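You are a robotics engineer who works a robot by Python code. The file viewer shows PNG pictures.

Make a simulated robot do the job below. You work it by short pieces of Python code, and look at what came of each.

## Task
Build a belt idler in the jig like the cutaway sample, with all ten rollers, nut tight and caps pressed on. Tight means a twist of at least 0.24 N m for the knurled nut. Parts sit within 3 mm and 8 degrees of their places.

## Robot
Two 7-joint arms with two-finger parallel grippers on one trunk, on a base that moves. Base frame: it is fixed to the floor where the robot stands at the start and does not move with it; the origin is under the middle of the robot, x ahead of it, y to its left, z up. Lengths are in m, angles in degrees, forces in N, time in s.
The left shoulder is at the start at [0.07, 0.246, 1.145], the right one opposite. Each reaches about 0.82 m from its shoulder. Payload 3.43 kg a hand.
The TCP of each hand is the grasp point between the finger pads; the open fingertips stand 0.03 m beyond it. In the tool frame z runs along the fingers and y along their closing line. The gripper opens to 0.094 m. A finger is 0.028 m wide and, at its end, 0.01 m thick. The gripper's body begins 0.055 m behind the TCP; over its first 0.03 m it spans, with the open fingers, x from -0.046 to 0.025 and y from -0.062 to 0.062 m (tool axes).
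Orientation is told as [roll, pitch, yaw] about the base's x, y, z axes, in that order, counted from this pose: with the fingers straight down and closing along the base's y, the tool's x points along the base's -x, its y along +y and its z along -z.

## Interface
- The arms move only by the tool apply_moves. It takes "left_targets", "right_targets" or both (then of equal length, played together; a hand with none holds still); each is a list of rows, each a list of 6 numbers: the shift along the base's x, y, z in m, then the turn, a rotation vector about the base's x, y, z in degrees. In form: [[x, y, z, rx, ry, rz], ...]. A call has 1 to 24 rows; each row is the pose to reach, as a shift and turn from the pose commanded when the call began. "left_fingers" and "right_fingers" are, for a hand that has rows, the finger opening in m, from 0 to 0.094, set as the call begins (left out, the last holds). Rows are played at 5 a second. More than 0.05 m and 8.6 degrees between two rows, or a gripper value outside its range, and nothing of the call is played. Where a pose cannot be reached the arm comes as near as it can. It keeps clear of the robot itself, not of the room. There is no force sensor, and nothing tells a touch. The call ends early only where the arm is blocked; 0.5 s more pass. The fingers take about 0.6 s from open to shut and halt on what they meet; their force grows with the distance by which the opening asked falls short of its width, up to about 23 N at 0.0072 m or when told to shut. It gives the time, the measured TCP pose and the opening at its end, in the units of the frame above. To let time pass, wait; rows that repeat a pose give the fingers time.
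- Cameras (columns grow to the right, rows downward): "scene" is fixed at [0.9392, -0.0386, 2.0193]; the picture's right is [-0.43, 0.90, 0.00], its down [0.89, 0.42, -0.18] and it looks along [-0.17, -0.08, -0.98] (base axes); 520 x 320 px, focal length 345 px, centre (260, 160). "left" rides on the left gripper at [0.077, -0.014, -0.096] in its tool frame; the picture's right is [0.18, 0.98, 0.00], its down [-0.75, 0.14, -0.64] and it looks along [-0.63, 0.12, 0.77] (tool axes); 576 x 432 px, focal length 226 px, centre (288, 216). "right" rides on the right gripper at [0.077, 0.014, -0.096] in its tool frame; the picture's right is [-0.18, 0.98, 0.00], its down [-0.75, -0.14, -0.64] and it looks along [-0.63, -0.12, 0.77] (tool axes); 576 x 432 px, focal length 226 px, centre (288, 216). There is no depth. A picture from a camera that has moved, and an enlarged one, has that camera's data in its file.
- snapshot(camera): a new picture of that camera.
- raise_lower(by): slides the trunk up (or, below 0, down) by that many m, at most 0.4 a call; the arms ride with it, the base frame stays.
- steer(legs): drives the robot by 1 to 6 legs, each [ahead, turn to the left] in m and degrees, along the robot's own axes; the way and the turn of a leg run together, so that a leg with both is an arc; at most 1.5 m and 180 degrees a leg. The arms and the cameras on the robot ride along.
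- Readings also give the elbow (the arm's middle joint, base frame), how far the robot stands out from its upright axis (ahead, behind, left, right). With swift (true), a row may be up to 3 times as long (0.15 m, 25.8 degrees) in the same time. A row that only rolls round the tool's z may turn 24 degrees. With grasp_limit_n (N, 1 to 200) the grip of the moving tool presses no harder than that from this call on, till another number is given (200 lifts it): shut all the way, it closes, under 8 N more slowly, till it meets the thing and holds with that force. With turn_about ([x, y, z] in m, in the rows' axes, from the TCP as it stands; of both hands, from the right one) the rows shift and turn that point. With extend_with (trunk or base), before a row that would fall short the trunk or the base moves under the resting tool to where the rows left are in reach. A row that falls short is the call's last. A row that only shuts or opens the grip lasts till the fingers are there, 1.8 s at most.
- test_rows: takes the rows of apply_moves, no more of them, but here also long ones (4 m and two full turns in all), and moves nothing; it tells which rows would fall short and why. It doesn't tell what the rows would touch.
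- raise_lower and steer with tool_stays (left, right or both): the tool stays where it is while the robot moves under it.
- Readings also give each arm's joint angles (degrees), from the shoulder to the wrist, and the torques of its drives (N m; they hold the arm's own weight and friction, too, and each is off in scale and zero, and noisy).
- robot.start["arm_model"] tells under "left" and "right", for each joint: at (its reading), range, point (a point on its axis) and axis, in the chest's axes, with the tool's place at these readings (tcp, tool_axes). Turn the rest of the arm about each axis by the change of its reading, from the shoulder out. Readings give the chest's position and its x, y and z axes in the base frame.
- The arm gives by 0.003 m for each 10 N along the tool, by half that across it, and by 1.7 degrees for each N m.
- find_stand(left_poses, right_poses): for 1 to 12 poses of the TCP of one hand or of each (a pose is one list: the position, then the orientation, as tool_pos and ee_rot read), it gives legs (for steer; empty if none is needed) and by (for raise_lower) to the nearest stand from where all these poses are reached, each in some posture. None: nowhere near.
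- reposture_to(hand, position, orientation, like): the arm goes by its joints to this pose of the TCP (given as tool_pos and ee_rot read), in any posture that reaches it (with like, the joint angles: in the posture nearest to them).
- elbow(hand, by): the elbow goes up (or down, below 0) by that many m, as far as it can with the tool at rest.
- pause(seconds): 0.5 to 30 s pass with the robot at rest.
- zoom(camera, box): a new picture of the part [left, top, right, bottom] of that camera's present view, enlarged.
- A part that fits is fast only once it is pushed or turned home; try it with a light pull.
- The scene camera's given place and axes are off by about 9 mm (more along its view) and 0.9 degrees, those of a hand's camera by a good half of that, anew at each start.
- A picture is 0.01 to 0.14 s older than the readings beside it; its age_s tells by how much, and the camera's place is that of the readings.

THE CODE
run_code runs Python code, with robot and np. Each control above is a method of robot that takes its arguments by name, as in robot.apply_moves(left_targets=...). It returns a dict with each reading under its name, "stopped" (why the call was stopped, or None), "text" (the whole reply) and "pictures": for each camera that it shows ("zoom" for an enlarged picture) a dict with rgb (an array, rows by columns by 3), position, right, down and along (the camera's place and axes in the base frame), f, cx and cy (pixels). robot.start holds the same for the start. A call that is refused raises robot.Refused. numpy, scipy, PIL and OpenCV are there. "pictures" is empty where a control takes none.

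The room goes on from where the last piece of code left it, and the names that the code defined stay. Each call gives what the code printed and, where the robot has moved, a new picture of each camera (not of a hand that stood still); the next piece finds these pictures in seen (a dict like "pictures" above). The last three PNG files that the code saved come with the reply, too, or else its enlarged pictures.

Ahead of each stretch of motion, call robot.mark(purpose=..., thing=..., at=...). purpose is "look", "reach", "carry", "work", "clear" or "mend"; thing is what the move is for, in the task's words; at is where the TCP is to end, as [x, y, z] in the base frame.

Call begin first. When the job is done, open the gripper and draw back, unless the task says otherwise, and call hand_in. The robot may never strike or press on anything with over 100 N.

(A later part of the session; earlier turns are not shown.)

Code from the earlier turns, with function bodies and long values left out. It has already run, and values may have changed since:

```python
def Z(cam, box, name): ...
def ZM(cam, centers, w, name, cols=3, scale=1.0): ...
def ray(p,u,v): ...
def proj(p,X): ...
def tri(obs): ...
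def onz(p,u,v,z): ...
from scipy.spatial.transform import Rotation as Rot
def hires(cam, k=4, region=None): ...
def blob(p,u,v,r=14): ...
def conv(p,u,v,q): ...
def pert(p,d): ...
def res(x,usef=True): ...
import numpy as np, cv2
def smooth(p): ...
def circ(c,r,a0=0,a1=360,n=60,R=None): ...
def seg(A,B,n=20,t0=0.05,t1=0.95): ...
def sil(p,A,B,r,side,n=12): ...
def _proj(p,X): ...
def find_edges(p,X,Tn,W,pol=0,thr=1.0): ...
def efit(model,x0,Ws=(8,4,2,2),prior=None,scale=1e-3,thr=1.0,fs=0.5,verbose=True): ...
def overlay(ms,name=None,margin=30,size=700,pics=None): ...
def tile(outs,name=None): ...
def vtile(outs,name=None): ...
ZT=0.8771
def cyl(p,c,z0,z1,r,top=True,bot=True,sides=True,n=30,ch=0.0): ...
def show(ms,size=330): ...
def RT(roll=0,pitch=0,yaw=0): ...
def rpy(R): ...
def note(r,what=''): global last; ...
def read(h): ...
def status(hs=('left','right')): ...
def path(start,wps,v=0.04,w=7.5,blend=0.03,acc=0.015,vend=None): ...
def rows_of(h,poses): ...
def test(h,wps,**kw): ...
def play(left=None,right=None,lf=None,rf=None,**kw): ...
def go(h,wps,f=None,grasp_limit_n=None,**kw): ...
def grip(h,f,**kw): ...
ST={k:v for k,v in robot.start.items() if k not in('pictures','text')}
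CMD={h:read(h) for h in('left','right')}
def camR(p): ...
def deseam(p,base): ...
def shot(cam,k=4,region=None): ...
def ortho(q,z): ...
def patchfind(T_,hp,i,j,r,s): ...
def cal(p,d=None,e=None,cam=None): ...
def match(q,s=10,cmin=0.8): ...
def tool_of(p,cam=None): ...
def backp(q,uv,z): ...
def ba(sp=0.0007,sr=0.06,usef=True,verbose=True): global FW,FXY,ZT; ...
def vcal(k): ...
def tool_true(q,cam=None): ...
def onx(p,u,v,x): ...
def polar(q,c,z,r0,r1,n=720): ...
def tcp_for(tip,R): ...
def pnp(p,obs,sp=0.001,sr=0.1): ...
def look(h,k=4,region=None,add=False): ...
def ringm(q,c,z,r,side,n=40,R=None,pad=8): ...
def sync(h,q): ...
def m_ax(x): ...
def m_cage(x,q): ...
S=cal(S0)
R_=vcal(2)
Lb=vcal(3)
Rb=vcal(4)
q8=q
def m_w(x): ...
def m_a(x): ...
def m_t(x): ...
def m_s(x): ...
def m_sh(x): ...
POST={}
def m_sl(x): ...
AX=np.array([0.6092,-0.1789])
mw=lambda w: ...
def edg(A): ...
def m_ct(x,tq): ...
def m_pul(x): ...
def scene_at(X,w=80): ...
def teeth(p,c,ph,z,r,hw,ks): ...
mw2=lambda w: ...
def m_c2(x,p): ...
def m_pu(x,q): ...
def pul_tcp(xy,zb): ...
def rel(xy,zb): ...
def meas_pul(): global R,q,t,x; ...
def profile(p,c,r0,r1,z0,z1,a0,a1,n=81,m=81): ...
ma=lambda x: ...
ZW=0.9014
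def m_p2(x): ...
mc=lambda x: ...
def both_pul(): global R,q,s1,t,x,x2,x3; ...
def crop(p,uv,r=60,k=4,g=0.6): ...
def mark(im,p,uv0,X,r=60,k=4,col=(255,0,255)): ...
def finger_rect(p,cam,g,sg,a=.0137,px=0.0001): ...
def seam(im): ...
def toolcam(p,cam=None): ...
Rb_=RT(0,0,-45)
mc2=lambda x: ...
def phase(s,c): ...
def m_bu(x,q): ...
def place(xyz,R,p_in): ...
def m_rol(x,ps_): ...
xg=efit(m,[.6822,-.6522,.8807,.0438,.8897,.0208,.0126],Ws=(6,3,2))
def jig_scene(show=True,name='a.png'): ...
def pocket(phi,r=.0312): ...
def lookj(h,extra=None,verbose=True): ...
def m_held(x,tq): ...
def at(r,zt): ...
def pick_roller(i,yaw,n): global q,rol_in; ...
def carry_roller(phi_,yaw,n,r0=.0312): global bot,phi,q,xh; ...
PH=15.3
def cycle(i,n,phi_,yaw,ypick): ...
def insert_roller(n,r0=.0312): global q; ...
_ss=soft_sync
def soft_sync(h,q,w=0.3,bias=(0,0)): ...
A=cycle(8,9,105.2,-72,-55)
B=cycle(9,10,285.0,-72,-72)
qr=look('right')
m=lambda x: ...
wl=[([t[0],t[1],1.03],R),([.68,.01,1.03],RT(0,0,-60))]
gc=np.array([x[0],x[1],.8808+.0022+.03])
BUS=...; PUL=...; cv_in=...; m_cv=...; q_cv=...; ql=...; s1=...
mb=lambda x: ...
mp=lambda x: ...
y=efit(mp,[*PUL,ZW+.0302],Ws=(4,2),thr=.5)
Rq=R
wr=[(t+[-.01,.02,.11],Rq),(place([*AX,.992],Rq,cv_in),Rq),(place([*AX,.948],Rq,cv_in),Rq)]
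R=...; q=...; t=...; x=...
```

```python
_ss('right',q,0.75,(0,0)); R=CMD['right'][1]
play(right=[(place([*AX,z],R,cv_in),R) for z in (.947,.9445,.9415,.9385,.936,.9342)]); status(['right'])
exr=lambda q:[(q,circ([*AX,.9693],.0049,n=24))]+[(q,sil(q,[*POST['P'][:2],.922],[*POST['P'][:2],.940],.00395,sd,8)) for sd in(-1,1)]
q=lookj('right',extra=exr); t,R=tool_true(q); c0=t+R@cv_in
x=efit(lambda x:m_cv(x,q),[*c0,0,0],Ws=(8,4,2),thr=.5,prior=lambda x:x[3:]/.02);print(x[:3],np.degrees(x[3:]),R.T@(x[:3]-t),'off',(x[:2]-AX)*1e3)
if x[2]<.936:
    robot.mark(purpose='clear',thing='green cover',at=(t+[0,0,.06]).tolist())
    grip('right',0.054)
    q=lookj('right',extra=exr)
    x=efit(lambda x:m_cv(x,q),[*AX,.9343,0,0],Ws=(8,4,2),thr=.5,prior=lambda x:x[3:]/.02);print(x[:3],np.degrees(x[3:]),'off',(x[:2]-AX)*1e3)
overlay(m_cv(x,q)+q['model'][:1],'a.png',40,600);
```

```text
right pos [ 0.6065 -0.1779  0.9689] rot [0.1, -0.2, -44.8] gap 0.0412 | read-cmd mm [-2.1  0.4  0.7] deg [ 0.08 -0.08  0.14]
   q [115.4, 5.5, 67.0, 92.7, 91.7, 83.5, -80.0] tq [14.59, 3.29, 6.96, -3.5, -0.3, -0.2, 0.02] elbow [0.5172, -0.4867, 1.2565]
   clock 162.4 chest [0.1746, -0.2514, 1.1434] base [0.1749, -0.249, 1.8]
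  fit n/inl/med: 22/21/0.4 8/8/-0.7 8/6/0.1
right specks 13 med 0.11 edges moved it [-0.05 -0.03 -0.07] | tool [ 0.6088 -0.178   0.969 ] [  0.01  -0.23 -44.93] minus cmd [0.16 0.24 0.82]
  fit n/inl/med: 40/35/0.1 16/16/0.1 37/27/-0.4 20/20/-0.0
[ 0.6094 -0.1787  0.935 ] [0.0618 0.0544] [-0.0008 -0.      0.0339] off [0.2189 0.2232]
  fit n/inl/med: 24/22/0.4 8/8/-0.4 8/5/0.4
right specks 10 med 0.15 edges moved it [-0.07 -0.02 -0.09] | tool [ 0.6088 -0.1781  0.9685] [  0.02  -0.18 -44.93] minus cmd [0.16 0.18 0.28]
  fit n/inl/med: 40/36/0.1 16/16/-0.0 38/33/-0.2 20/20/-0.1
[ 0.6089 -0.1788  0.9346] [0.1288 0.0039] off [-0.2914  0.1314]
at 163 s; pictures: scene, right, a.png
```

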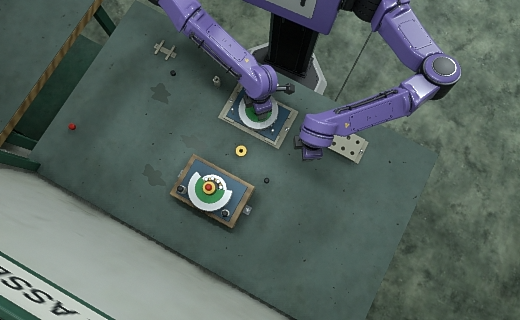

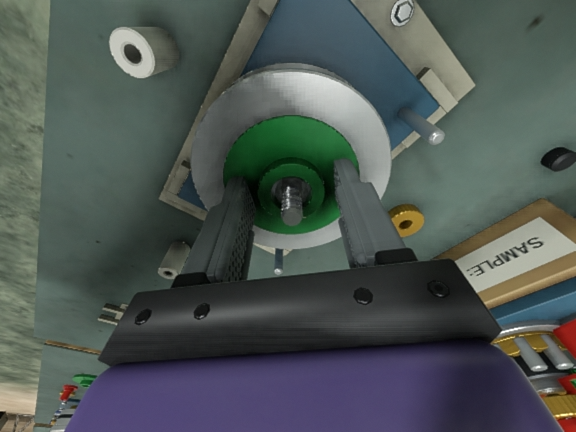

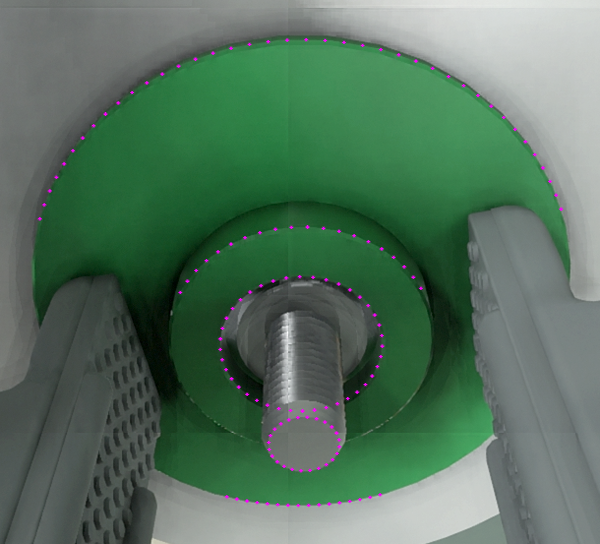

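```python
def m_nut(x,ps_): return sum([[ringm(p,x,x[2]-.0005,x[3],'far',pad=10),(p,circ(x[:3],x[4],n=30))]+([ringm(p,x,ZT+.0005,x[3],'near',pad=20)] if p is not S else []) for p in ps_],[])
xn=efit(lambda x:m_nut(x,(S,q,Lb,q8)),[.7493,-.174,.8908,.018,.0064],Ws=(6,3,2));print('nut',xn)
def m_sv(x,ps_): return sum([[ringm(p,x,x[2]-.0008,x[3],'far',pad=10),ringm(p,x,x[2]-.001,x[4],'near',pad=10,n=20),ringm(p,x,ZT+.0008,x[3],'near',pad=20,n=20)]+[(p,sil(p,[*x[:2],ZT+.004],[*x[:2],ZT+.033],x[3],sd,8)) for sd in(-1,1)] for p in ps_],[])
xs1=efit(lambda x:m_sv(x,(S,q,R_,ql)),[.5005,-.170,.9155,.011,.0042],Ws=(6,3,2));print('sleeve1',xs1)
xs2=efit(lambda x:m_sv(x,(S,Rb,ql)),[.5712,-.3552,.9155,.011,.0042],Ws=(6,3,2));print('sleeve2',xs2)
sync('right',q); sync('left',ql); t,R=CMD['right']
wr=[(t+[0,0,.06],R),([.58,-.43,1.0],RT(0,0,-40))]
Rn=RT(0,0,-5); gn=np.array([xn[0],xn[1],ZT+.004+.03])
wl=[([.742,-.16,.99],Rn),(gn+[0,0,.025],Rn)]
if 'every row' in test('right',wr,blend=.02) and 'every row' in test('left',wl+[(gn,Rn)],blend=.02):
    robot.mark(purpose='reach',thing='knurled nut (left hand); the right hand clears the jig',at=gn.tolist())
    pr_=path(CMD['right'],wr,blend=.02,acc=.012,vend=.01); pl_=path(CMD['left'],wl,blend=.02,acc=.01,vend=.007)
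    play(left=[CMD['left']]*4+pl_,right=pr_,rf=.054); status()
    q=look('left')
    x=efit(lambda x:m_nut([*x,*xn[2:]],(q,)),xn[:2],Ws=(6,3,2));print('nut',x)
    overlay(m_nut([*x,*xn[2:]],(q,)),'a.png',40,600)
```

```text
fit n/inl/med: 40/40/-0.5 30/30/-0.2 29/27/0.3 28/18/0.1 30/23/0.1 40/29/-0.5 30/17/-0.2 40/40/0.2 31/24/0.2 23/14/-0.1 29/18/0.3
nut [ 0.7489 -0.1742  0.8914  0.0177  0.0069]
  fit n/inl/med: 40/40/-0.1 20/20/-0.1 20/13/-0.3 8/8/0.0 8/8/0.1 40/40/0.0 20/20/0.0 20/19/-0.6 8/8/-0.4 8/4/1.0 40/40/0.1 20/20/-0.4 20/17/-0.2 8/7/-0.0 8/8/-0.2 40/40/-0.1 20/20/0.0 20/20/-0.3 8/8/-0.4 8/8/0.6
sleeve1 [ 0.5002 -0.17    0.9162  0.011   0.0043]
  fit n/inl/med: 40/40/-0.2 20/20/0.1 19/13/-0.6 8/8/0.0 8/8/0.3 40/40/0.0 20/20/0.0 20/20/-0.0 8/8/-0.5 8/8/0.4 40/39/-0.1 20/20/-0.3 20/18/-0.3 8/8/-0.6 8/6/-0.6
sleeve2 [ 0.571  -0.355   0.9164  0.0109  0.0042]
right 10 rows: every row is in reach
left 11 rows: left hand would fall short: row 8 (row 8: the arm would meet the other arm; short by 0.011 m and 3.0 degrees; another posture of the arm reaches the last pose; with extend_with the robot looks for a place from which the rows are in reach)
at 163 s; pictures: scene
```

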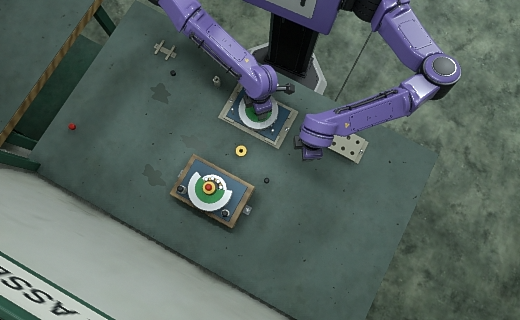

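```python
def test2(pl_,pr_):
    n=max(len(pl_),len(pr_)); pl_=pl_+[pl_[-1]]*(n-len(pl_)); pr_=pr_+[pr_[-1]]*(n-len(pr_))
    t=robot.test_rows(left_targets=rows_of('left',pl_[:24]),right_targets=rows_of('right',pr_[:24]))['text']; print(n,'rows:',t); return t
pr_=path(CMD['right'],wr,blend=.02,acc=.012,vend=.01); pl_=[CMD['left']]*4+path(CMD['left'],wl,blend=.02,acc=.01,vend=.007)
if 'every row' in test2(pl_+[(gn,Rn)],pr_):
    robot.mark(purpose='reach',thing='knurled nut (left hand); the right hand clears the jig',at=gn.tolist())
    play(left=pl_,right=pr_,rf=.054); status()
    q=look('left')
    x=efit(lambda x:m_nut([*x,*xn[2:]],(q,)),xn[:2],Ws=(6,3,2));print('nut',x)
    overlay(m_nut([*x,*xn[2:]],(q,)),'a.png',40,600)
```

```text
18 rows: every row is in reach
left pos [ 0.7468 -0.1762  0.9402] rot [0.0, 0.2, -5.0] gap 0.0516 | read-cmd mm [-2.1 -2.   3. ] deg [0.02 0.2  0.  ]
   q [101.6, 16.3, 69.9, 72.5, -46.1, -92.9, 73.5] tq [16.2, 1.32, 8.98, -2.18, -0.08, 0.07, -0.02] elbow [0.5174, 0.062, 1.1952]
right pos [ 0.5779 -0.4294  0.9985] rot [0.2, 0.1, -40.0] gap 0.0539 | read-cmd mm [-2.1  0.6 -1.5] deg [ 0.22 -0.05 -0.  ]
   q [134.2, 53.8, 51.2, 126.8, 83.4, 89.3, -102.7] tq [10.43, -3.31, 6.51, -2.83, -0.09, -0.02, 0.03] elbow [0.4048, -0.7118, 1.2634]
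   clock 167.0 chest [0.1745, -0.2512, 1.1472] base [0.1749, -0.249, 1.8]
left specks 17 med 0.07 e [-0.02 -1.05 -0.49 -0.03 -0.01 -0.09] sd [0.07 0.12 0.08 0.01 0.02 0.01]
   tool [ 0.7486 -0.1761  0.9396] [-0.08  0.21 -5.07] minus cmd [-0.29 -1.89  2.4 ] [-0.06  0.21 -0.06]
  fit n/inl/med: 40/27/0.6 29/5/1.2 40/25/0.5
nut [ 0.7491 -0.174 ]
at 167 s; pictures: scene, right, left, a.png
```

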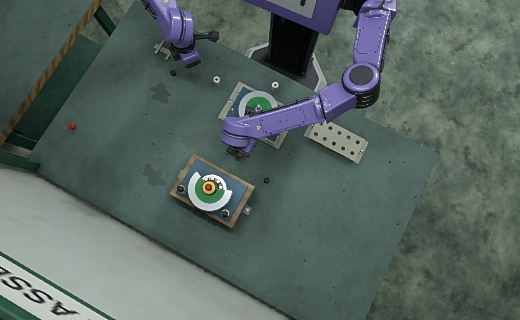

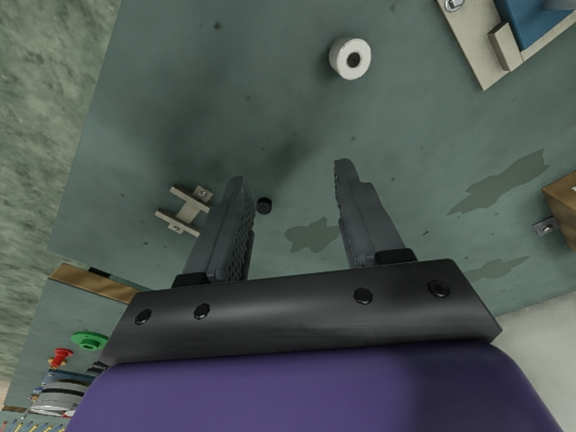

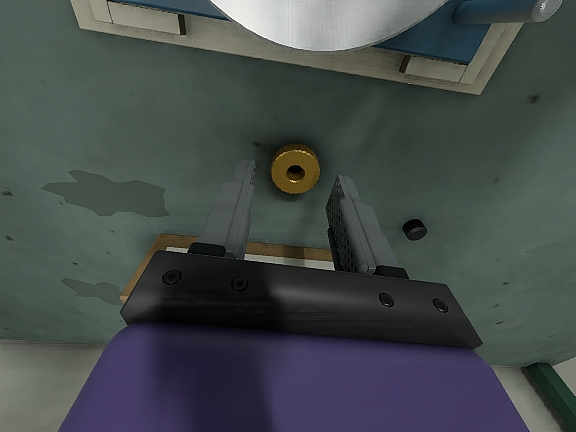

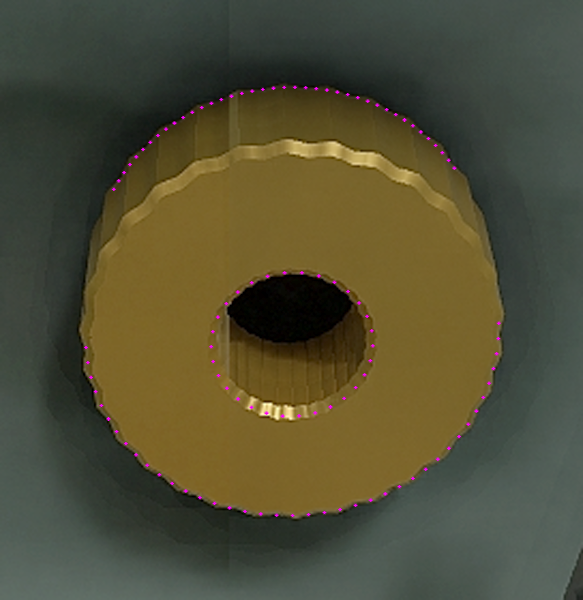

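```python
_ss('left',q,0.7,(0,0)); gn=np.array([x[0],x[1],ZT+.004+.03])
go('left',[(gn,Rn)],v=.012,acc=.007,vend=.005)
grip('left',0.0); status(['left'])
q=look('left'); t,R=tool_true(q)
def m_nt(x,q,bottom=True):
    Rk=Rot.from_rotvec([x[3],x[4],0]).as_matrix(); c=x[:3]; up=Rk[:,2]; w=Rk.T@(q['position']-c); a=np.degrees(np.arctan2(w[1],w[0]))
    return [(q,circ(c+.0122*up,.0178,a+125,a+235,40,Rk)),(q,circ(c+.013*up,.0072,n=40,R=Rk)),(q,circ(c+.0122*up,.0178,a-50,a+50,40,Rk))]+([(q,circ(c+.0008*up,.0178,a-50,a+50,40,Rk))] if bottom else [])
x=efit(lambda x:m_nt(x,q),[*x[:2],ZT,0,0],Ws=(6,3,2),prior=lambda x:np.r_[x[3:]/.005,(x[2]-ZT)/.0001]);print(x[:3],np.degrees(x[3:]),R.T@(x[:3]-t))
nt_in=R.T@(x[:3]-t); q_nt=q
overlay(m_nt(x,q),'a.png',50,650);
```

```text
left pos [ 0.7459 -0.1745  0.913 ] rot [0.0, 0.2, -5.0] gap 0.0351 | read-cmd mm [-3.2 -0.5  0.8] deg [ 0.02  0.2  -0.  ]
   q [99.3, 15.9, 68.3, 71.9, -48.6, -89.4, 71.9] tq [16.4, 0.45, 8.65, -2.95, 0.06, 0.17, -0.13] elbow [0.5195, 0.0549, 1.1799]
   clock 168.9 chest [0.1743, -0.2513, 1.1472] base [0.1749, -0.249, 1.8]
left specks 9 med 0.07 e [ 1.46 -1.62 -0.97 -0.05 -0.03 -0.03] sd [0.12 0.23 0.12 0.02 0.04 0.03]
   tool [ 0.7493 -0.1742  0.9118] [-0.08  0.09 -5.08] minus cmd [ 0.24 -0.1  -0.42] [-0.07  0.09 -0.08]
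  fit n/inl/med: 40/26/0.6 35/31/-0.0 40/26/0.5 40/18/1.0
[ 0.7491 -0.1741  0.8783] [-0.0027 -0.4319] [0.0002 0.0001 0.0335]
at 169 s; pictures: scene, left, a.png
```

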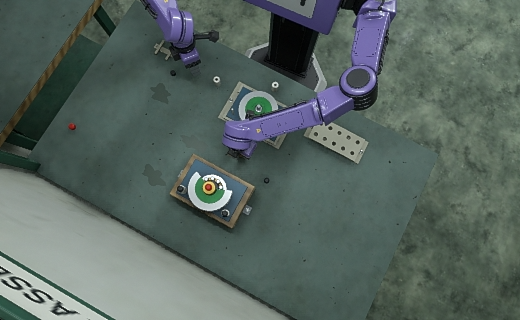

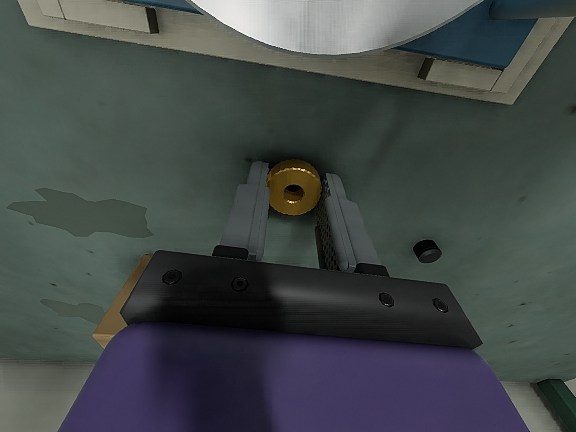

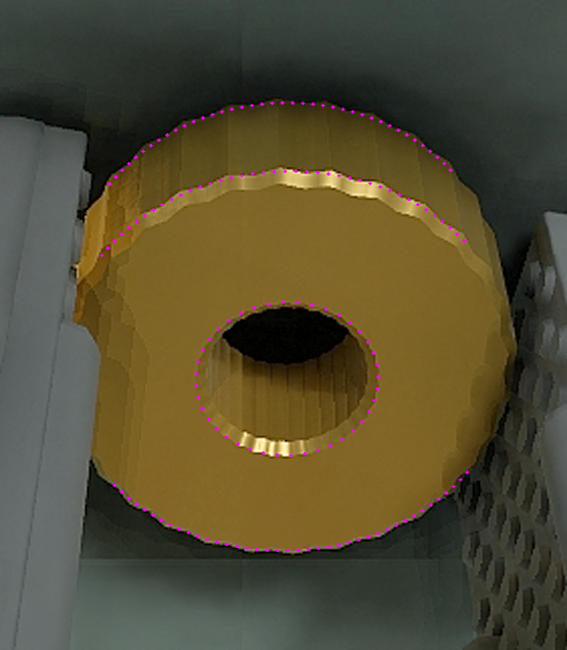

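```python
sync('left',q_nt); t,R=CMD['left']; Ry=RT(0,0,62)
wl=[(t+[-.005,0,.10],RT(0,0,10)),(place([*AX,.995],Ry,nt_in),Ry),(place([*AX,.9735],Ry,nt_in),Ry)]
if 'every row' in test('left',wl+[(place([*AX,.946],Ry,nt_in),Ry)],blend=.015):
    robot.mark(purpose='carry',thing='knurled nut',at=place([*AX,.967],Ry,nt_in).tolist())
    go('left',wl,blend=.015,acc=.01,vend=.004); status(['left'])
    exp=lambda q:[(q,sil(q,[*POST[k][:2],.922],[*POST[k][:2],.940],.00395,sd,8)) for sd in(-1,1) for k in 'PM']
    q=lookj('left',extra=exp); t,R=tool_true(q); c0=t+R@nt_in
    x=efit(lambda x:m_nt(x,q),[*c0,0,0],Ws=(6,3,2),prior=lambda x:np.r_[x[3:]/.01,(x[2]-c0[2])/.0002]);print(x[:3],np.degrees(x[3:]),R.T@(x[:3]-t),'off',(x[:2]-AX)*1e3)
    overlay(m_nt(x,q)+[(q,circ([*AX,.9693],.0049,n=24))]+[(q,sil(q,[*AX,.948],[*AX,.96],.0058,sd,6)) for sd in(-1,1)],'a.png',70,750);
```

```text
left 13 rows: every row is in reach
left pos [ 0.606  -0.1807  1.0087] rot [-0.2, -0.2, 62.0] gap 0.0351 | read-cmd mm [-3.4 -1.9  1.7] deg [ 0.08 -0.27 -0.  ]
   q [131.3, 23.0, 55.9, 108.8, -34.3, -79.1, 149.9] tq [12.18, 1.44, 7.45, -4.23, -0.06, 0.27, -0.12] elbow [0.4534, 0.0945, 1.3128]
   clock 172.5 chest [0.1754, -0.2517, 1.1447] base [0.1749, -0.249, 1.8]
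  fit n/inl/med: 8/8/-0.2 8/7/-0.5 8/6/-0.1 8/8/0.3
left specks 15 med 0.17 edges moved it [ 0.06 -0.07 -0.01] | tool [ 0.6095 -0.1804  1.0084] [-0.08 -0.29 61.93] minus cmd [ 0.12 -1.67  1.48]
  fit n/inl/med: 40/30/0.4 37/36/-0.2 40/28/0.4 40/26/0.5
[ 0.6094 -0.1807  0.9752] [ 0.6684 -0.2672] [0.0004 0.     0.0332] off [ 0.1832 -1.7521]
at 173 s; pictures: scene, left, a.png
```

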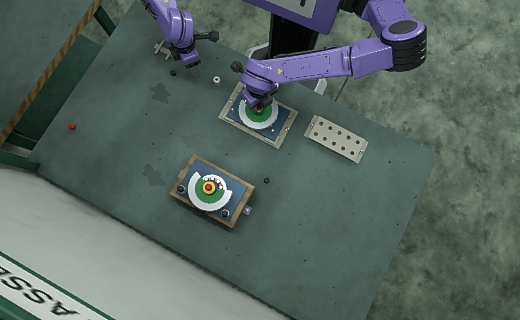

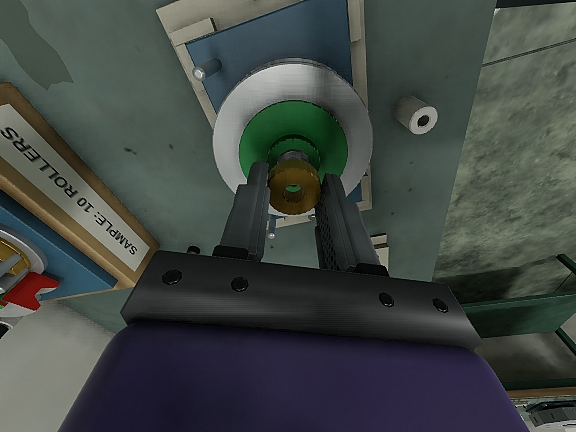

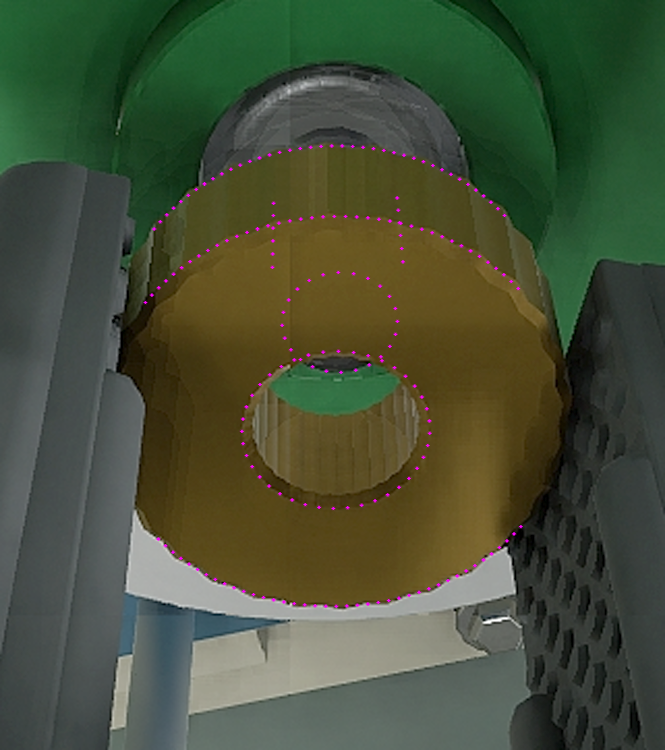

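```python
_ss('left',q,0.7,(0,0)); Ry=RT(0.05,0.1,62); CMD['left']=(CMD['left'][0],RT(0,0,62))
play(left=[(place([*AX,z],Ry,nt_in),Ry) for z in (.9735,.9715,.969,.9665,.9645)]); status(['left'])
def meas_nut(show=True):
    global q,t,R,x
    q=lookj('left',extra=exp,verbose=False); t,R=tool_true(q); c0=t+R@nt_in
    x=efit(lambda x:m_nt(x,q),[*c0,0,0],Ws=(8,4,2),prior=lambda x:np.r_[x[3:]/.01,(x[:2]-c0[:2])/.0005,(x[2]-c0[2])/.001]);print('nut bottom',x[:3],np.round(np.degrees(x[3:]),1),'in tool',R.T@(x[:3]-t),'off',np.round((x[:2]-AX)*1e3,2))
    return overlay(m_nt(x,q)+[(q,circ([*AX,.9693],.0049,n=24))],'a.png' if show else None,70,600)
meas_nut();
```

```text
left pos [ 0.6062 -0.1784  0.9973] rot [-0.1, -0.2, 61.9] gap 0.0351 | read-cmd mm [-3.2  0.3 -0.7] deg [ 0.19 -0.27 -0.1 ]
   q [129.7, 23.4, 55.8, 109.4, -36.5, -78.1, 150.4] tq [12.46, 1.76, 7.46, -4.38, -0.09, 0.25, -0.05] elbow [0.457, 0.0965, 1.307]
   clock 174.0 chest [0.1751, -0.2507, 1.144] base [0.1749, -0.249, 1.8]
left specks 14 med 0.17 edges moved it [ 0.05 -0.05 -0.01] | tool [ 0.6088 -0.179   0.9965] [-0.13 -0.23 61.9 ] minus cmd [-0.62 -0.23 -1.49]
  fit n/inl/med: 40/33/0.2 38/31/-0.3 40/29/0.4 40/31/0.2
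nut bottom [ 0.6086 -0.1796  0.9638] [ 0.2 -0.2] in tool [ 0.0008 -0.      0.0327] off [-0.62 -0.69]
at 174 s; pictures: scene, left, a.png
```

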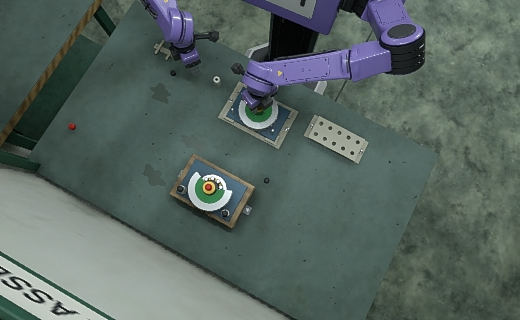

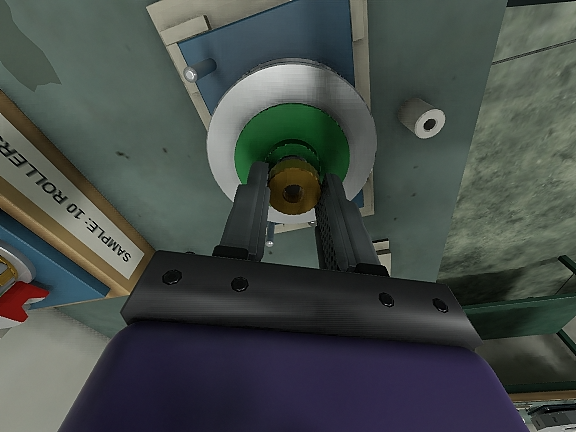

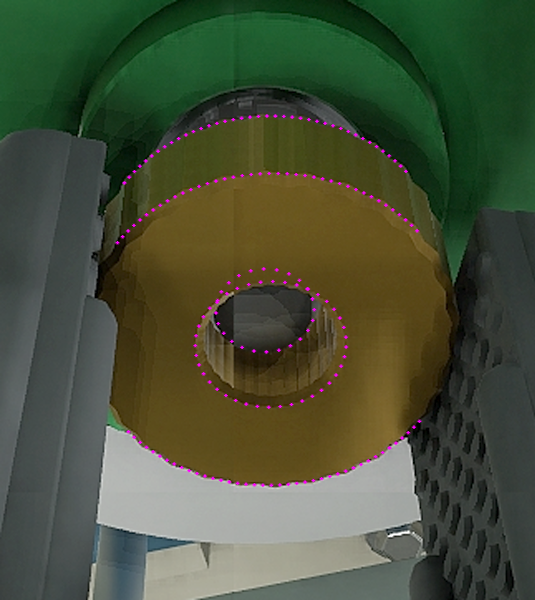

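```python
t0_,R=CMD['left']
play(left=[(t0_+[.0002,.0001,-d],R) for d in (.002,.004,.0055)]); status(['left'])
meas_nut();
```

```text
left pos [ 0.6056 -0.1794  0.9924] rot [0.0, -0.2, 61.9] gap 0.0351 | read-cmd mm [-4.  -0.8 -0.1] deg [ 0.24 -0.19 -0.1 ]
   q [129.4, 23.3, 55.5, 109.5, -37.2, -77.5, 150.3] tq [11.85, 0.99, 7.9, -4.52, -0.14, 0.24, -0.09] elbow [0.4587, 0.0953, 1.308]
   clock 174.9 chest [0.175, -0.2505, 1.144] base [0.1749, -0.249, 1.8]
left specks 12 med 0.13 edges moved it [ 0.06 -0.05 -0.01] | tool [ 0.609  -0.1786  0.992 ] [-0.09 -0.28 61.87] minus cmd [-0.65  0.05 -0.42]
  fit n/inl/med: 40/31/0.2 37/32/-0.4 40/29/0.4 40/30/0.2
nut bottom [ 0.6088 -0.1791  0.9592] [ 0.3 -0.2] in tool [ 0.0007 -0.      0.0328] off [-0.42 -0.2 ]
at 175 s; pictures: scene, left, a.png
```

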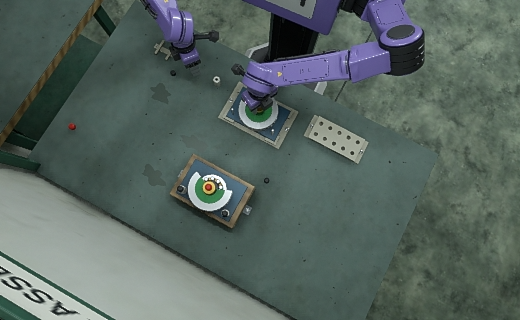

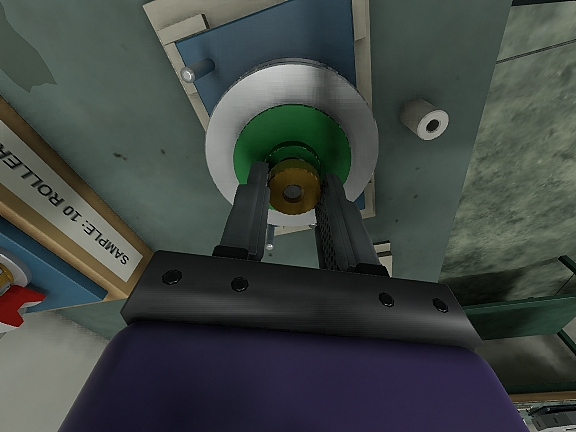

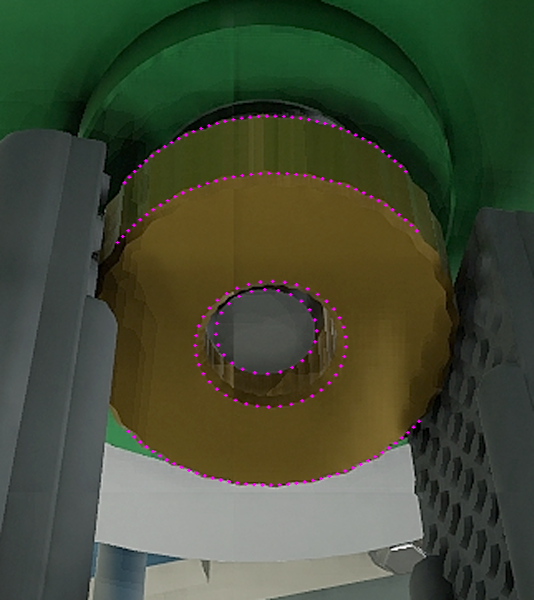

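```python
t0_,R=CMD['left']
play(left=[(t0_+[.0001,0,-d],R) for d in (.002,.0045,.0065,.008)]); status(['left'])
meas_nut();
```

```text
left pos [ 0.6062 -0.1786  0.9872] rot [-0.2, -0.1, 62.0] gap 0.0351 | read-cmd mm [-3.5  0.   2.7] deg [ 0.06 -0.31 -0.  ]
   q [128.9, 23.0, 55.1, 109.3, -37.8, -76.7, 150.1] tq [9.62, -0.24, 5.47, -2.94, 0.17, 0.33, -0.09] elbow [0.4618, 0.0956, 1.3069]
   clock 175.8 chest [0.1734, -0.2509, 1.1439] base [0.1749, -0.249, 1.9]
left specks 14 med 0.09 edges moved it [ 0.07 -0.05 -0.01] | tool [ 0.6095 -0.1789  0.9871] [-0.17 -0.2  61.93] minus cmd [-0.26 -0.26  2.63]
  fit n/inl/med: 40/35/0.0 36/27/-0.4 40/33/0.3 40/31/0.3
nut bottom [ 0.6092 -0.1794  0.9539] [ 0.1 -0. ] in tool [0.0007 0.     0.0332] off [ 0.04 -0.54]
at 176 s; pictures: scene, left, a.png
```

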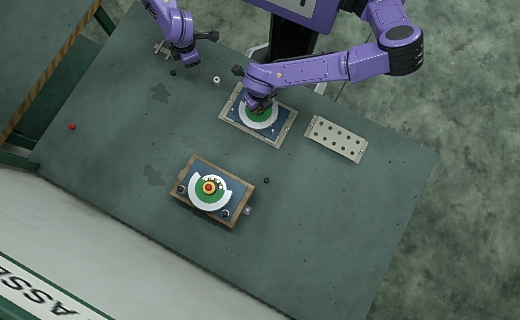

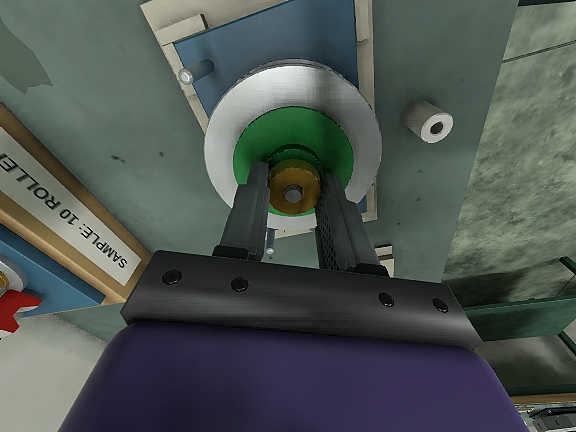

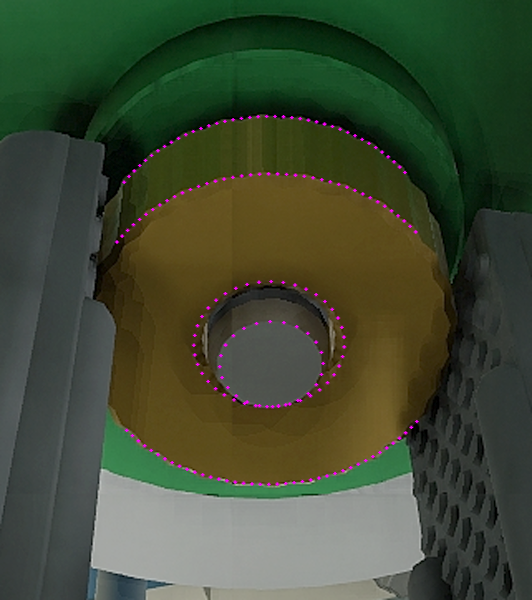

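```python
def turn(h,deg,dz=0,step=20,**kw):
    t0_,R=CMD[h]; n=int(np.ceil(abs(deg)/step)); w=np.ones(n+1); w[0]=w[-1]=.5; s=np.cumsum(w)/w.sum()
    ps_=[(t0_+[0,0,dz*a],Rot.from_rotvec([0,0,deg*a],degrees=True).as_matrix()@R) for a in s]
    return play(**{h:ps_},**kw)
robot.mark(purpose='work',thing='knurled nut',at=[*AX,.98])
try:
    turn('left',-160,dz=-.0005)
except robot.Refused as e:
    print('refused',e)
status(['left']); meas_nut();
```

```text
left pos [ 0.6063 -0.18    0.9876] rot [0.0, -0.2, -97.6] gap 0.0351 | read-cmd mm [-3.4 -1.4  3.6] deg [-0.29  0.09  0.4 ]
   q [101.1, 32.4, 83.8, 109.2, -48.2, -104.7, 9.7] tq [10.69, 1.31, 7.1, -1.91, -0.46, -0.46, -0.13] elbow [0.4894, 0.1345, 1.1882]
   clock 178.1 chest [0.1731, -0.2508, 1.1443] base [0.1749, -0.249, 1.8]
left specks 14 med 0.10 edges moved it [-0.04 -0.1  -0.02] | tool [ 0.6092 -0.1789  0.9861] [  0.04  -0.24 -97.35] minus cmd [-0.56 -0.29  2.13]
  fit n/inl/med: 40/32/0.0 35/27/-0.3 40/30/0.3 40/30/0.3
nut bottom [ 0.6093 -0.1784  0.953 ] [-0.1 -0.2] in tool [0.0007 0.0001 0.0331] off [0.14 0.54]
at 178 s; pictures: scene, left, a.png
```

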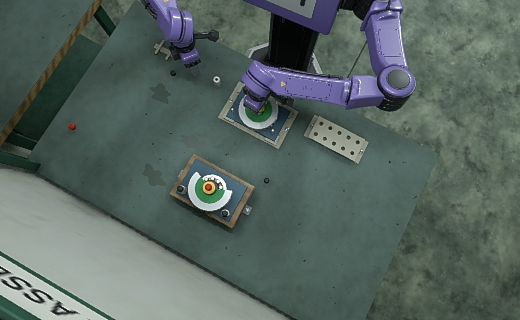

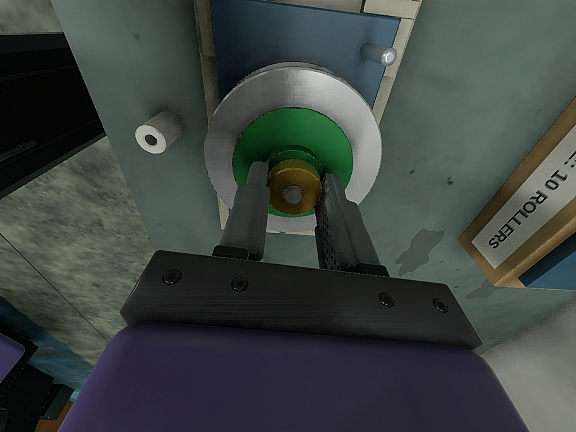

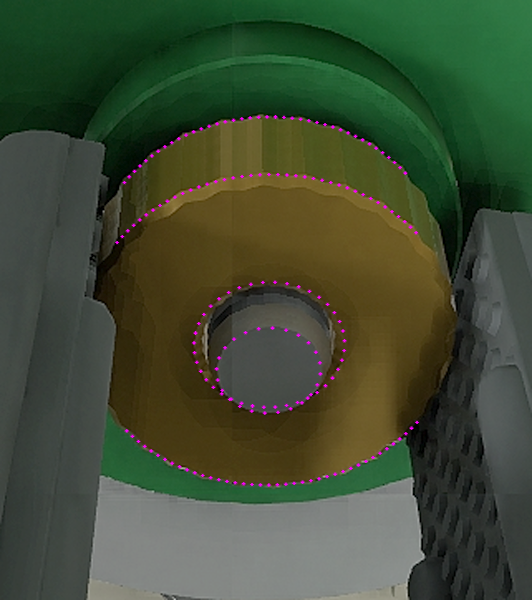

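```python
def turn_rows(h,deg,dz=0,step=22):
    t0_,R=CMD[h]; n=int(np.ceil(abs(deg)/step)); w=np.ones(n+1); w[0]=w[-1]=.5; s=np.cumsum(w)/w.sum()
    return [(t0_+[0,0,dz*a],Rot.from_rotvec([0,0,deg*a],degrees=True).as_matrix()@R) for a in s]
def tt(h,ps_): t=robot.test_rows(**{h+'_targets':rows_of(h,ps_)})['text']; print(t); return 'every row' in t
ps_=turn_rows('left',-160,dz=+.0005)
if tt('left',ps_):
    play(left=ps_); status(['left']); o1=meas_nut(False)
    grip('left',0.046)
    ps_=turn_rows('left',320)
    if tt('left',ps_):
        play(left=ps_); status(['left']); o2=meas_nut(False); tile([o1,o2],'a.png')
```

```text
every row is in reach
left pos [ 0.6069 -0.1786  0.9862] rot [0.0, -0.1, 102.4] gap 0.0351 | read-cmd mm [-2.8  0.   1.7] deg [ 0.21 -0.01  0.4 ]
   q [73.6, 29.2, 111.8, 109.4, -47.7, -137.1, -131.4] tq [10.64, -0.06, 6.84, 1.24, 0.19, -0.11, -0.08] elbow [0.4904, 0.1212, 1.0838]
   clock 180.5 chest [0.1748, -0.2513, 1.1451] base [0.1749, -0.249, 1.8]
<string>:21: RuntimeWarning: invalid value encountered in sqrt
left specks 15 med 0.09 edges moved it [ 0.12 -0.07  0.02] | tool [ 0.6094 -0.1788  0.9855] [ -0.02  -0.21 102.74] minus cmd [-0.29 -0.19  0.99]
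  fit n/inl/med: 40/35/0.1 31/27/-0.5 40/29/0.4 40/28/0.3
nut bottom [ 0.6097 -0.1795  0.9528] [0.2 0. ] in tool [ 0.0009 -0.0001  0.0327] off [ 0.46 -0.63]
left hand would fall short: row 9, 10, 11, 12, 13, 14, 15 (row 9: joint 6, 7 at its end (1 is at the shoulder); short by 0.001 m and 118.0 degrees; another posture of the arm reaches the last pose; with extend_with the robot looks for a place from which the rows are in reach)
at 181 s; pictures: scene, left, 1425_zoom.png, 1426_zoom.png, 1427_zoom.png
```

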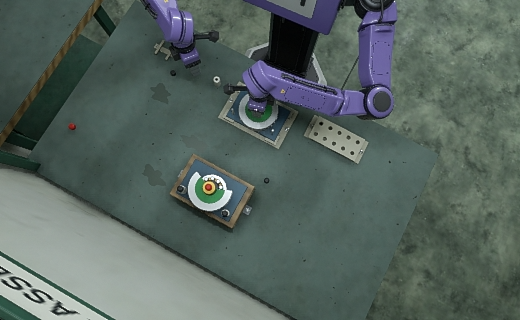

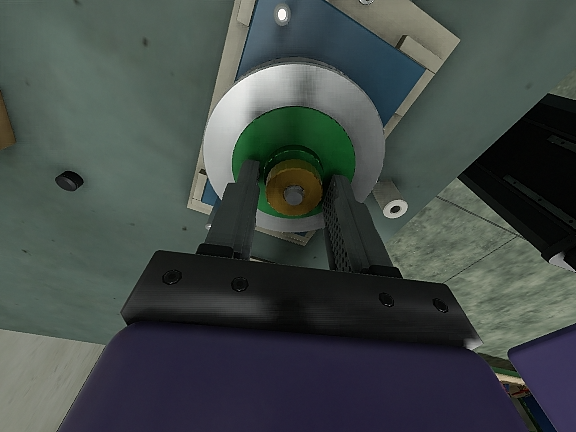

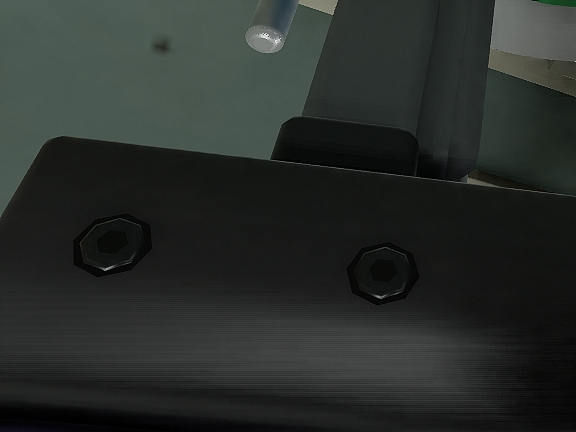

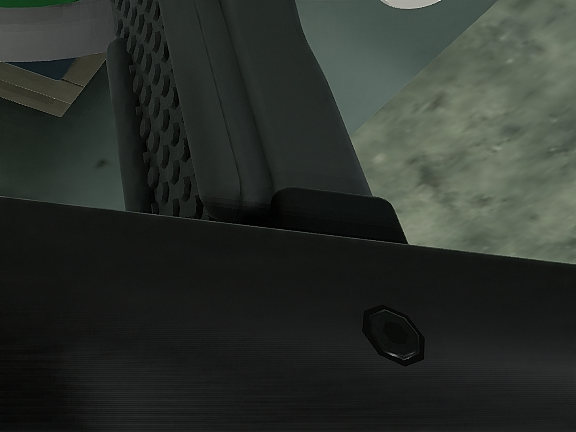

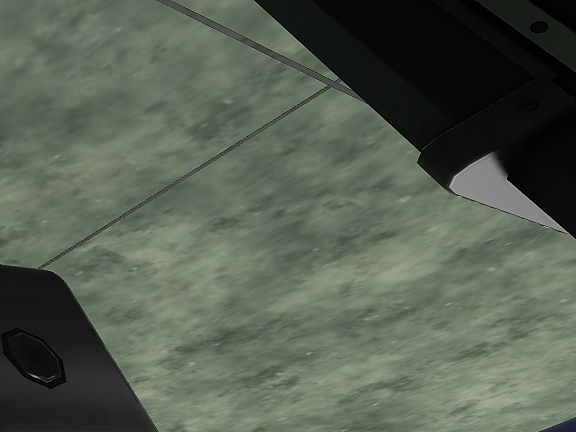

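```python
def rows_of(h,poses):
    p0,R0_=CMD[h]; out=[]; prev=np.zeros(3)
    for p,R in poses:
        v=Rot.from_matrix(R@R0_.T).as_rotvec(degrees=True); a=np.linalg.norm(v)
        if a>1e-6:
            v2=v*(a-360)/a
            if np.linalg.norm(v2-prev)<np.linalg.norm(v-prev): v=v2
        out.append([*map(float,p-p0),*map(float,v)]); prev=v
    return out
ps_=turn_rows('left',320)
if tt('left',ps_):
    play(left=ps_); status(['left']); o2=meas_nut(True)
```

```text
every row is in reach
left pos [ 0.6084 -0.1786  0.9837] rot [-0.1, -0.2, 62.5] gap 0.0459 | read-cmd mm [-1.3  0.  -0.8] deg [ 0.2  -0.27  0.5 ]
   q [128.6, 22.8, 54.7, 109.3, -38.1, -76.1, 150.4] tq [12.78, 1.77, 7.87, -4.05, -0.06, 0.25, 0.01] elbow [0.4597, 0.0959, 1.3019]
   clock 185.0 chest [0.1745, -0.2508, 1.1458] base [0.1749, -0.249, 1.8]
left specks 11 med 0.19 edges moved it [ 0.24 -0.1   0.01] | tool [ 0.61   -0.1789  0.9832] [ 0.05 -0.06 62.3 ] minus cmd [ 0.28 -0.22 -1.3 ]
  fit n/inl/med: 40/37/0.1 31/21/-0.4 40/31/0.3 40/28/0.5
nut bottom [ 0.6093 -0.1792  0.9522] [0.2 0.1] in tool [0.0007 0.0004 0.031 ] off [ 0.13 -0.34]
at 185 s; pictures: scene, left, a.png
```

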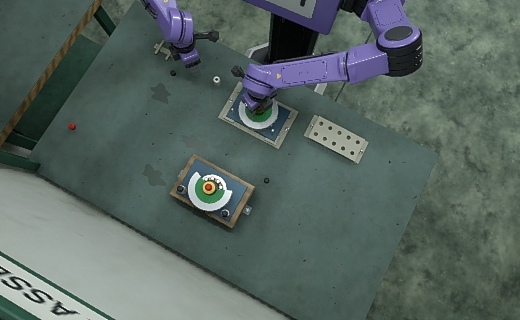

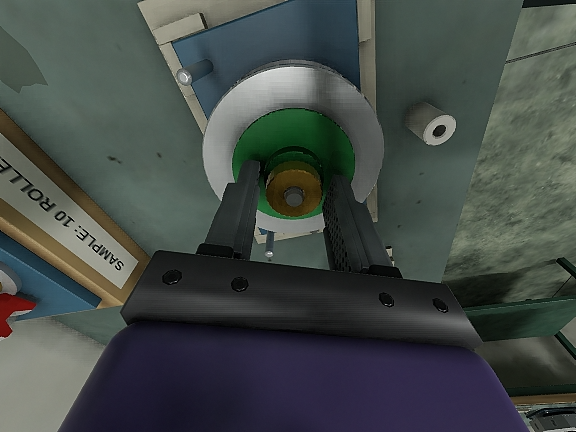

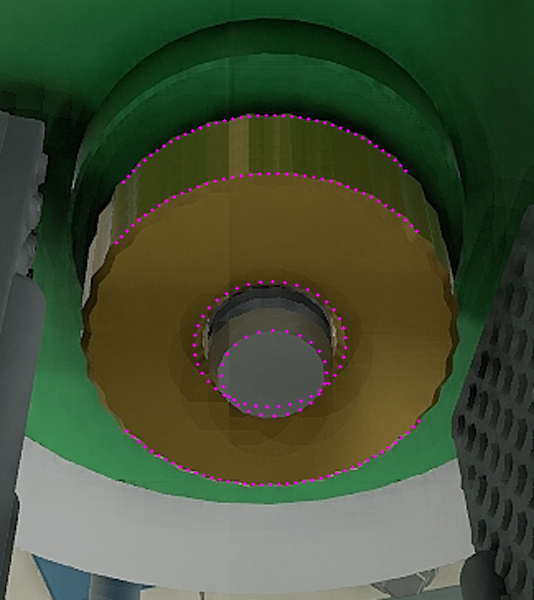

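```python
def nut_z():
    global q
    q=lookj('left',extra=exp,verbose=False); t,R=tool_true(q)
    m=lambda x:m_nt([*x[:3],0,0],q)
    x=efit(m,[*AX,nut_z.z],Ws=(6,3,2),prior=lambda x:(x[:2]-AX)/.0001,verbose=False); nut_z.z=x[2]
    print('   nut bottom %.4f'%x[2],'tips above it %.1f'%((t[2]-.03-x[2])*1e3),'yaw lag',round(Rot.from_matrix(read('left')[1]@CMD['left'][1].T).as_rotvec(degrees=True)[2],1),'tq7',ST['left_joint torques'][6],'q7',ST['left_joint angles'][6],'gap',ST['left_finger_gap'])
    return overlay(m(x)+[(q,circ([*AX,.9693],.0049,n=24))],None,60,450)
nut_z.z=.9522; outs=[nut_z()]
for k in range(3):
    if nut_z.z<.9485: break
    grip('left',0.0)
    ps_=turn_rows('left',-330,dz=-.0016); assert tt('left',ps_)
    r=play(left=ps_); assert not r['stopped']
    nut_z.z-=.0016; outs.append(nut_z())
    grip('left',0.045)
    ps_=turn_rows('left',330,dz=.0008); assert tt('left',ps_)
    r=play(left=ps_); assert not r['stopped']
    nut_z()
tile(outs,'a.png');
```

```text
left specks 11 med 0.21 edges moved it [ 0.24 -0.1   0.02] | tool [ 0.61   -0.1788  0.9832] [ 0.03 -0.05 62.29] minus cmd [ 0.25 -0.18 -1.29]
   nut bottom 0.9520 tips above it 1.2 yaw lag 0.5 tq7 0.01 q7 150.4 gap 0.0459
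every row is in reach
left specks 18 med 0.09 edges moved it [ 0.07 -0.09  0.04] | tool [ 0.6095 -0.1785  0.9815] [-0.04 -0.2  92.54] minus cmd [-0.27  0.14 -1.38]
   nut bottom 0.9502 tips above it 1.2 yaw lag 0.3 tq7 -0.18 q7 -140.4 gap 0.0351
every row is in reach
left specks 11 med 0.08 edges moved it [ 0.14 -0.11  0.02] | tool [ 0.6095 -0.1785  0.9818] [-0.05  0.19 62.18] minus cmd [-0.21  0.1  -1.87]
   nut bottom 0.9503 tips above it 1.5 yaw lag 0.2 tq7 -0.03 q7 150.6 gap 0.045
every row is in reach
left specks 20 med 0.12 edges moved it [ 0.09 -0.1   0.04] | tool [ 0.6094 -0.1787  0.9802] [-0.16 -0.27 92.43] minus cmd [-0.35 -0.07 -1.83]
   nut bottom 0.9486 tips above it 1.6 yaw lag 0.1 tq7 -0.05 q7 -140.5 gap 0.0352
every row is in reach
left specks 9 med 0.17 edges moved it [ 0.31 -0.13  0.01] | tool [ 0.6105 -0.1789  0.981 ] [ 0.29 -0.09 62.21] minus cmd [ 0.76 -0.28 -1.85]
   nut bottom 0.9487 tips above it 2.4 yaw lag 0.3 tq7 0.0 q7 150.6 gap 0.0455
every row is in reach
left specks 17 med 0.08 edges moved it [ 0.09 -0.12  0.03] | tool [ 0.6095 -0.1785  0.9794] [ 0.09 -0.11 92.37] minus cmd [-0.21  0.18 -1.87]
   nut bottom 0.9471 tips above it 2.3 yaw lag 0.1 tq7 -0.12 q7 -140.9 gap 0.0352
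every row is in reach
left specks 12 med 0.11 edges moved it [ 0.19 -0.15  0.01] | tool [ 0.6098 -0.1791  0.9806] [ 0.18  0.05 62.16] minus cmd [ 0.09 -0.46 -1.44]
   nut bottom 0.9470 tips above it 3.6 yaw lag 0.4 tq7 -0.03 q7 150.6 gap 0.0447
at 213 s; pictures: scene, a.png
```

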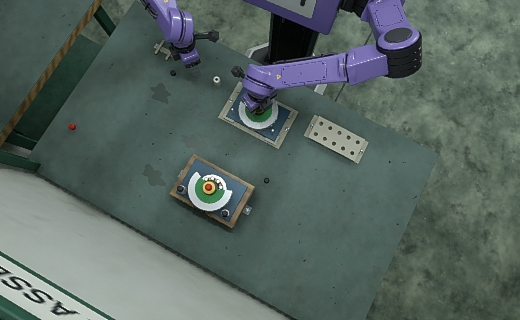

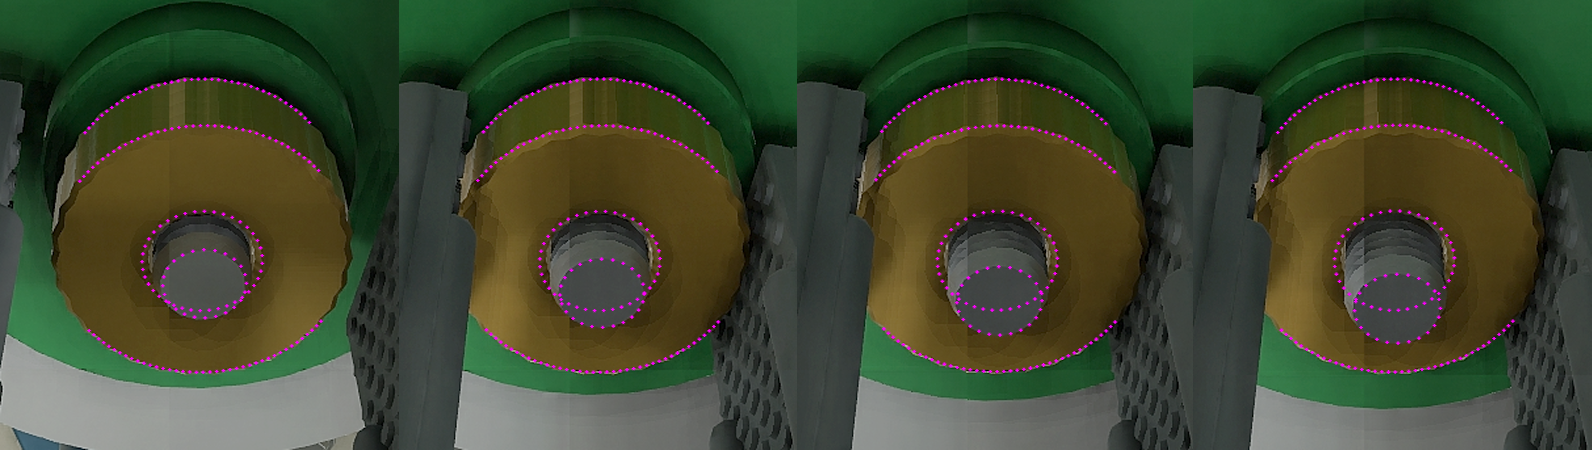

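```python
grip('left',0.0)
outs=[]
def step(deg,st=12):
    ps_=turn_rows('left',-deg,dz=-.00175*deg/360,step=st); r=play(left=ps_); outs.append(nut_z()); print('   all tq',ST['left_joint torques'])
    return ST['left_joint torques'][6]
tq=step(150,18)
for k in range(3):
    if tq<-.27: break
    tq=step(45)
tile(outs,'a.png');
```

```text
left specks 3 med 0.06 edges moved it [-0.34 -0.05  0.  ] | tool [ 0.6088 -0.178   0.9802] [  0.11  -0.13 -87.08] minus cmd [-0.9   0.63 -1.18]
   nut bottom 0.9463 tips above it 3.9 yaw lag 0.7 tq7 -0.38 q7 19.5 gap 0.0352
   all tq [12.59, -0.21, 10.23, -1.55, -0.14, -0.01, -0.38]
at 216 s; pictures: scene, left, a.png
```

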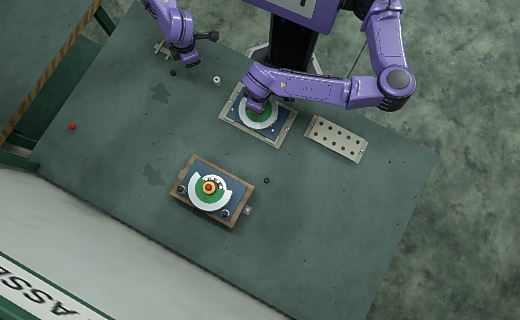

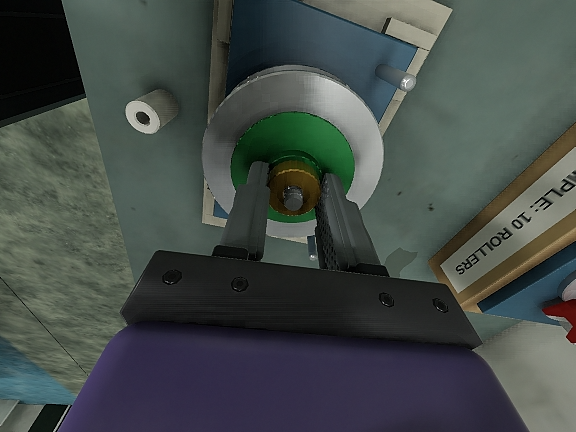

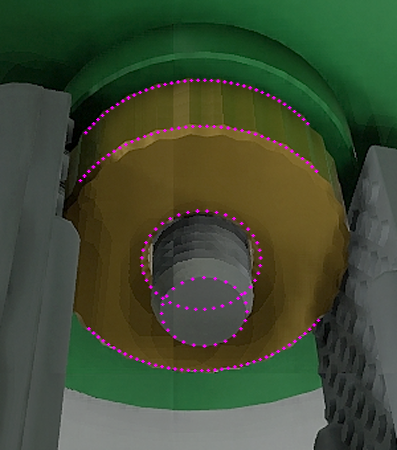

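```python
qa=q; outs=[]
tq=step(20,10)
def knurl(p):
    tq_=toolcam(p); a=np.radians(np.arange(-55,55,0.1)); t,R=tool_true(p); c=R.T@(np.array([*AX,nut_z.z+.0125])-t)
    rr=np.linspace(.0162,.0188,40)[:,None]; X=np.stack([c[0]+rr*np.cos(a),c[1]+rr*np.sin(a),c[2]+0*rr*a],-1); uv=(proj(tq_,X)-.5).astype(np.float32)
    return (255*(cv2.remap(p['rgb'],uv[...,0],uv[...,1],cv2.INTER_CUBIC)/255.)**.6).astype(np.uint8)
vtile([cv2.resize(knurl(qa),None,fx=1,fy=2),cv2.resize(knurl(q),None,fx=1,fy=2),outs[0]],'a.png');
```

```text
left specks 17 med 0.07 edges moved it [-0.01 -0.04 -0.02] | tool [ 0.6095 -0.1777  0.9801] [  -0.01   -0.15 -107.12] minus cmd [-0.2   0.95 -1.12]
   nut bottom 0.9462 tips above it 3.9 yaw lag 0.7 tq7 -0.4 q7 1.2 gap 0.0352
   all tq [12.77, 0.41, 10.39, -0.91, -0.09, -0.11, -0.4]
at 217 s; pictures: scene, left, a.png
```

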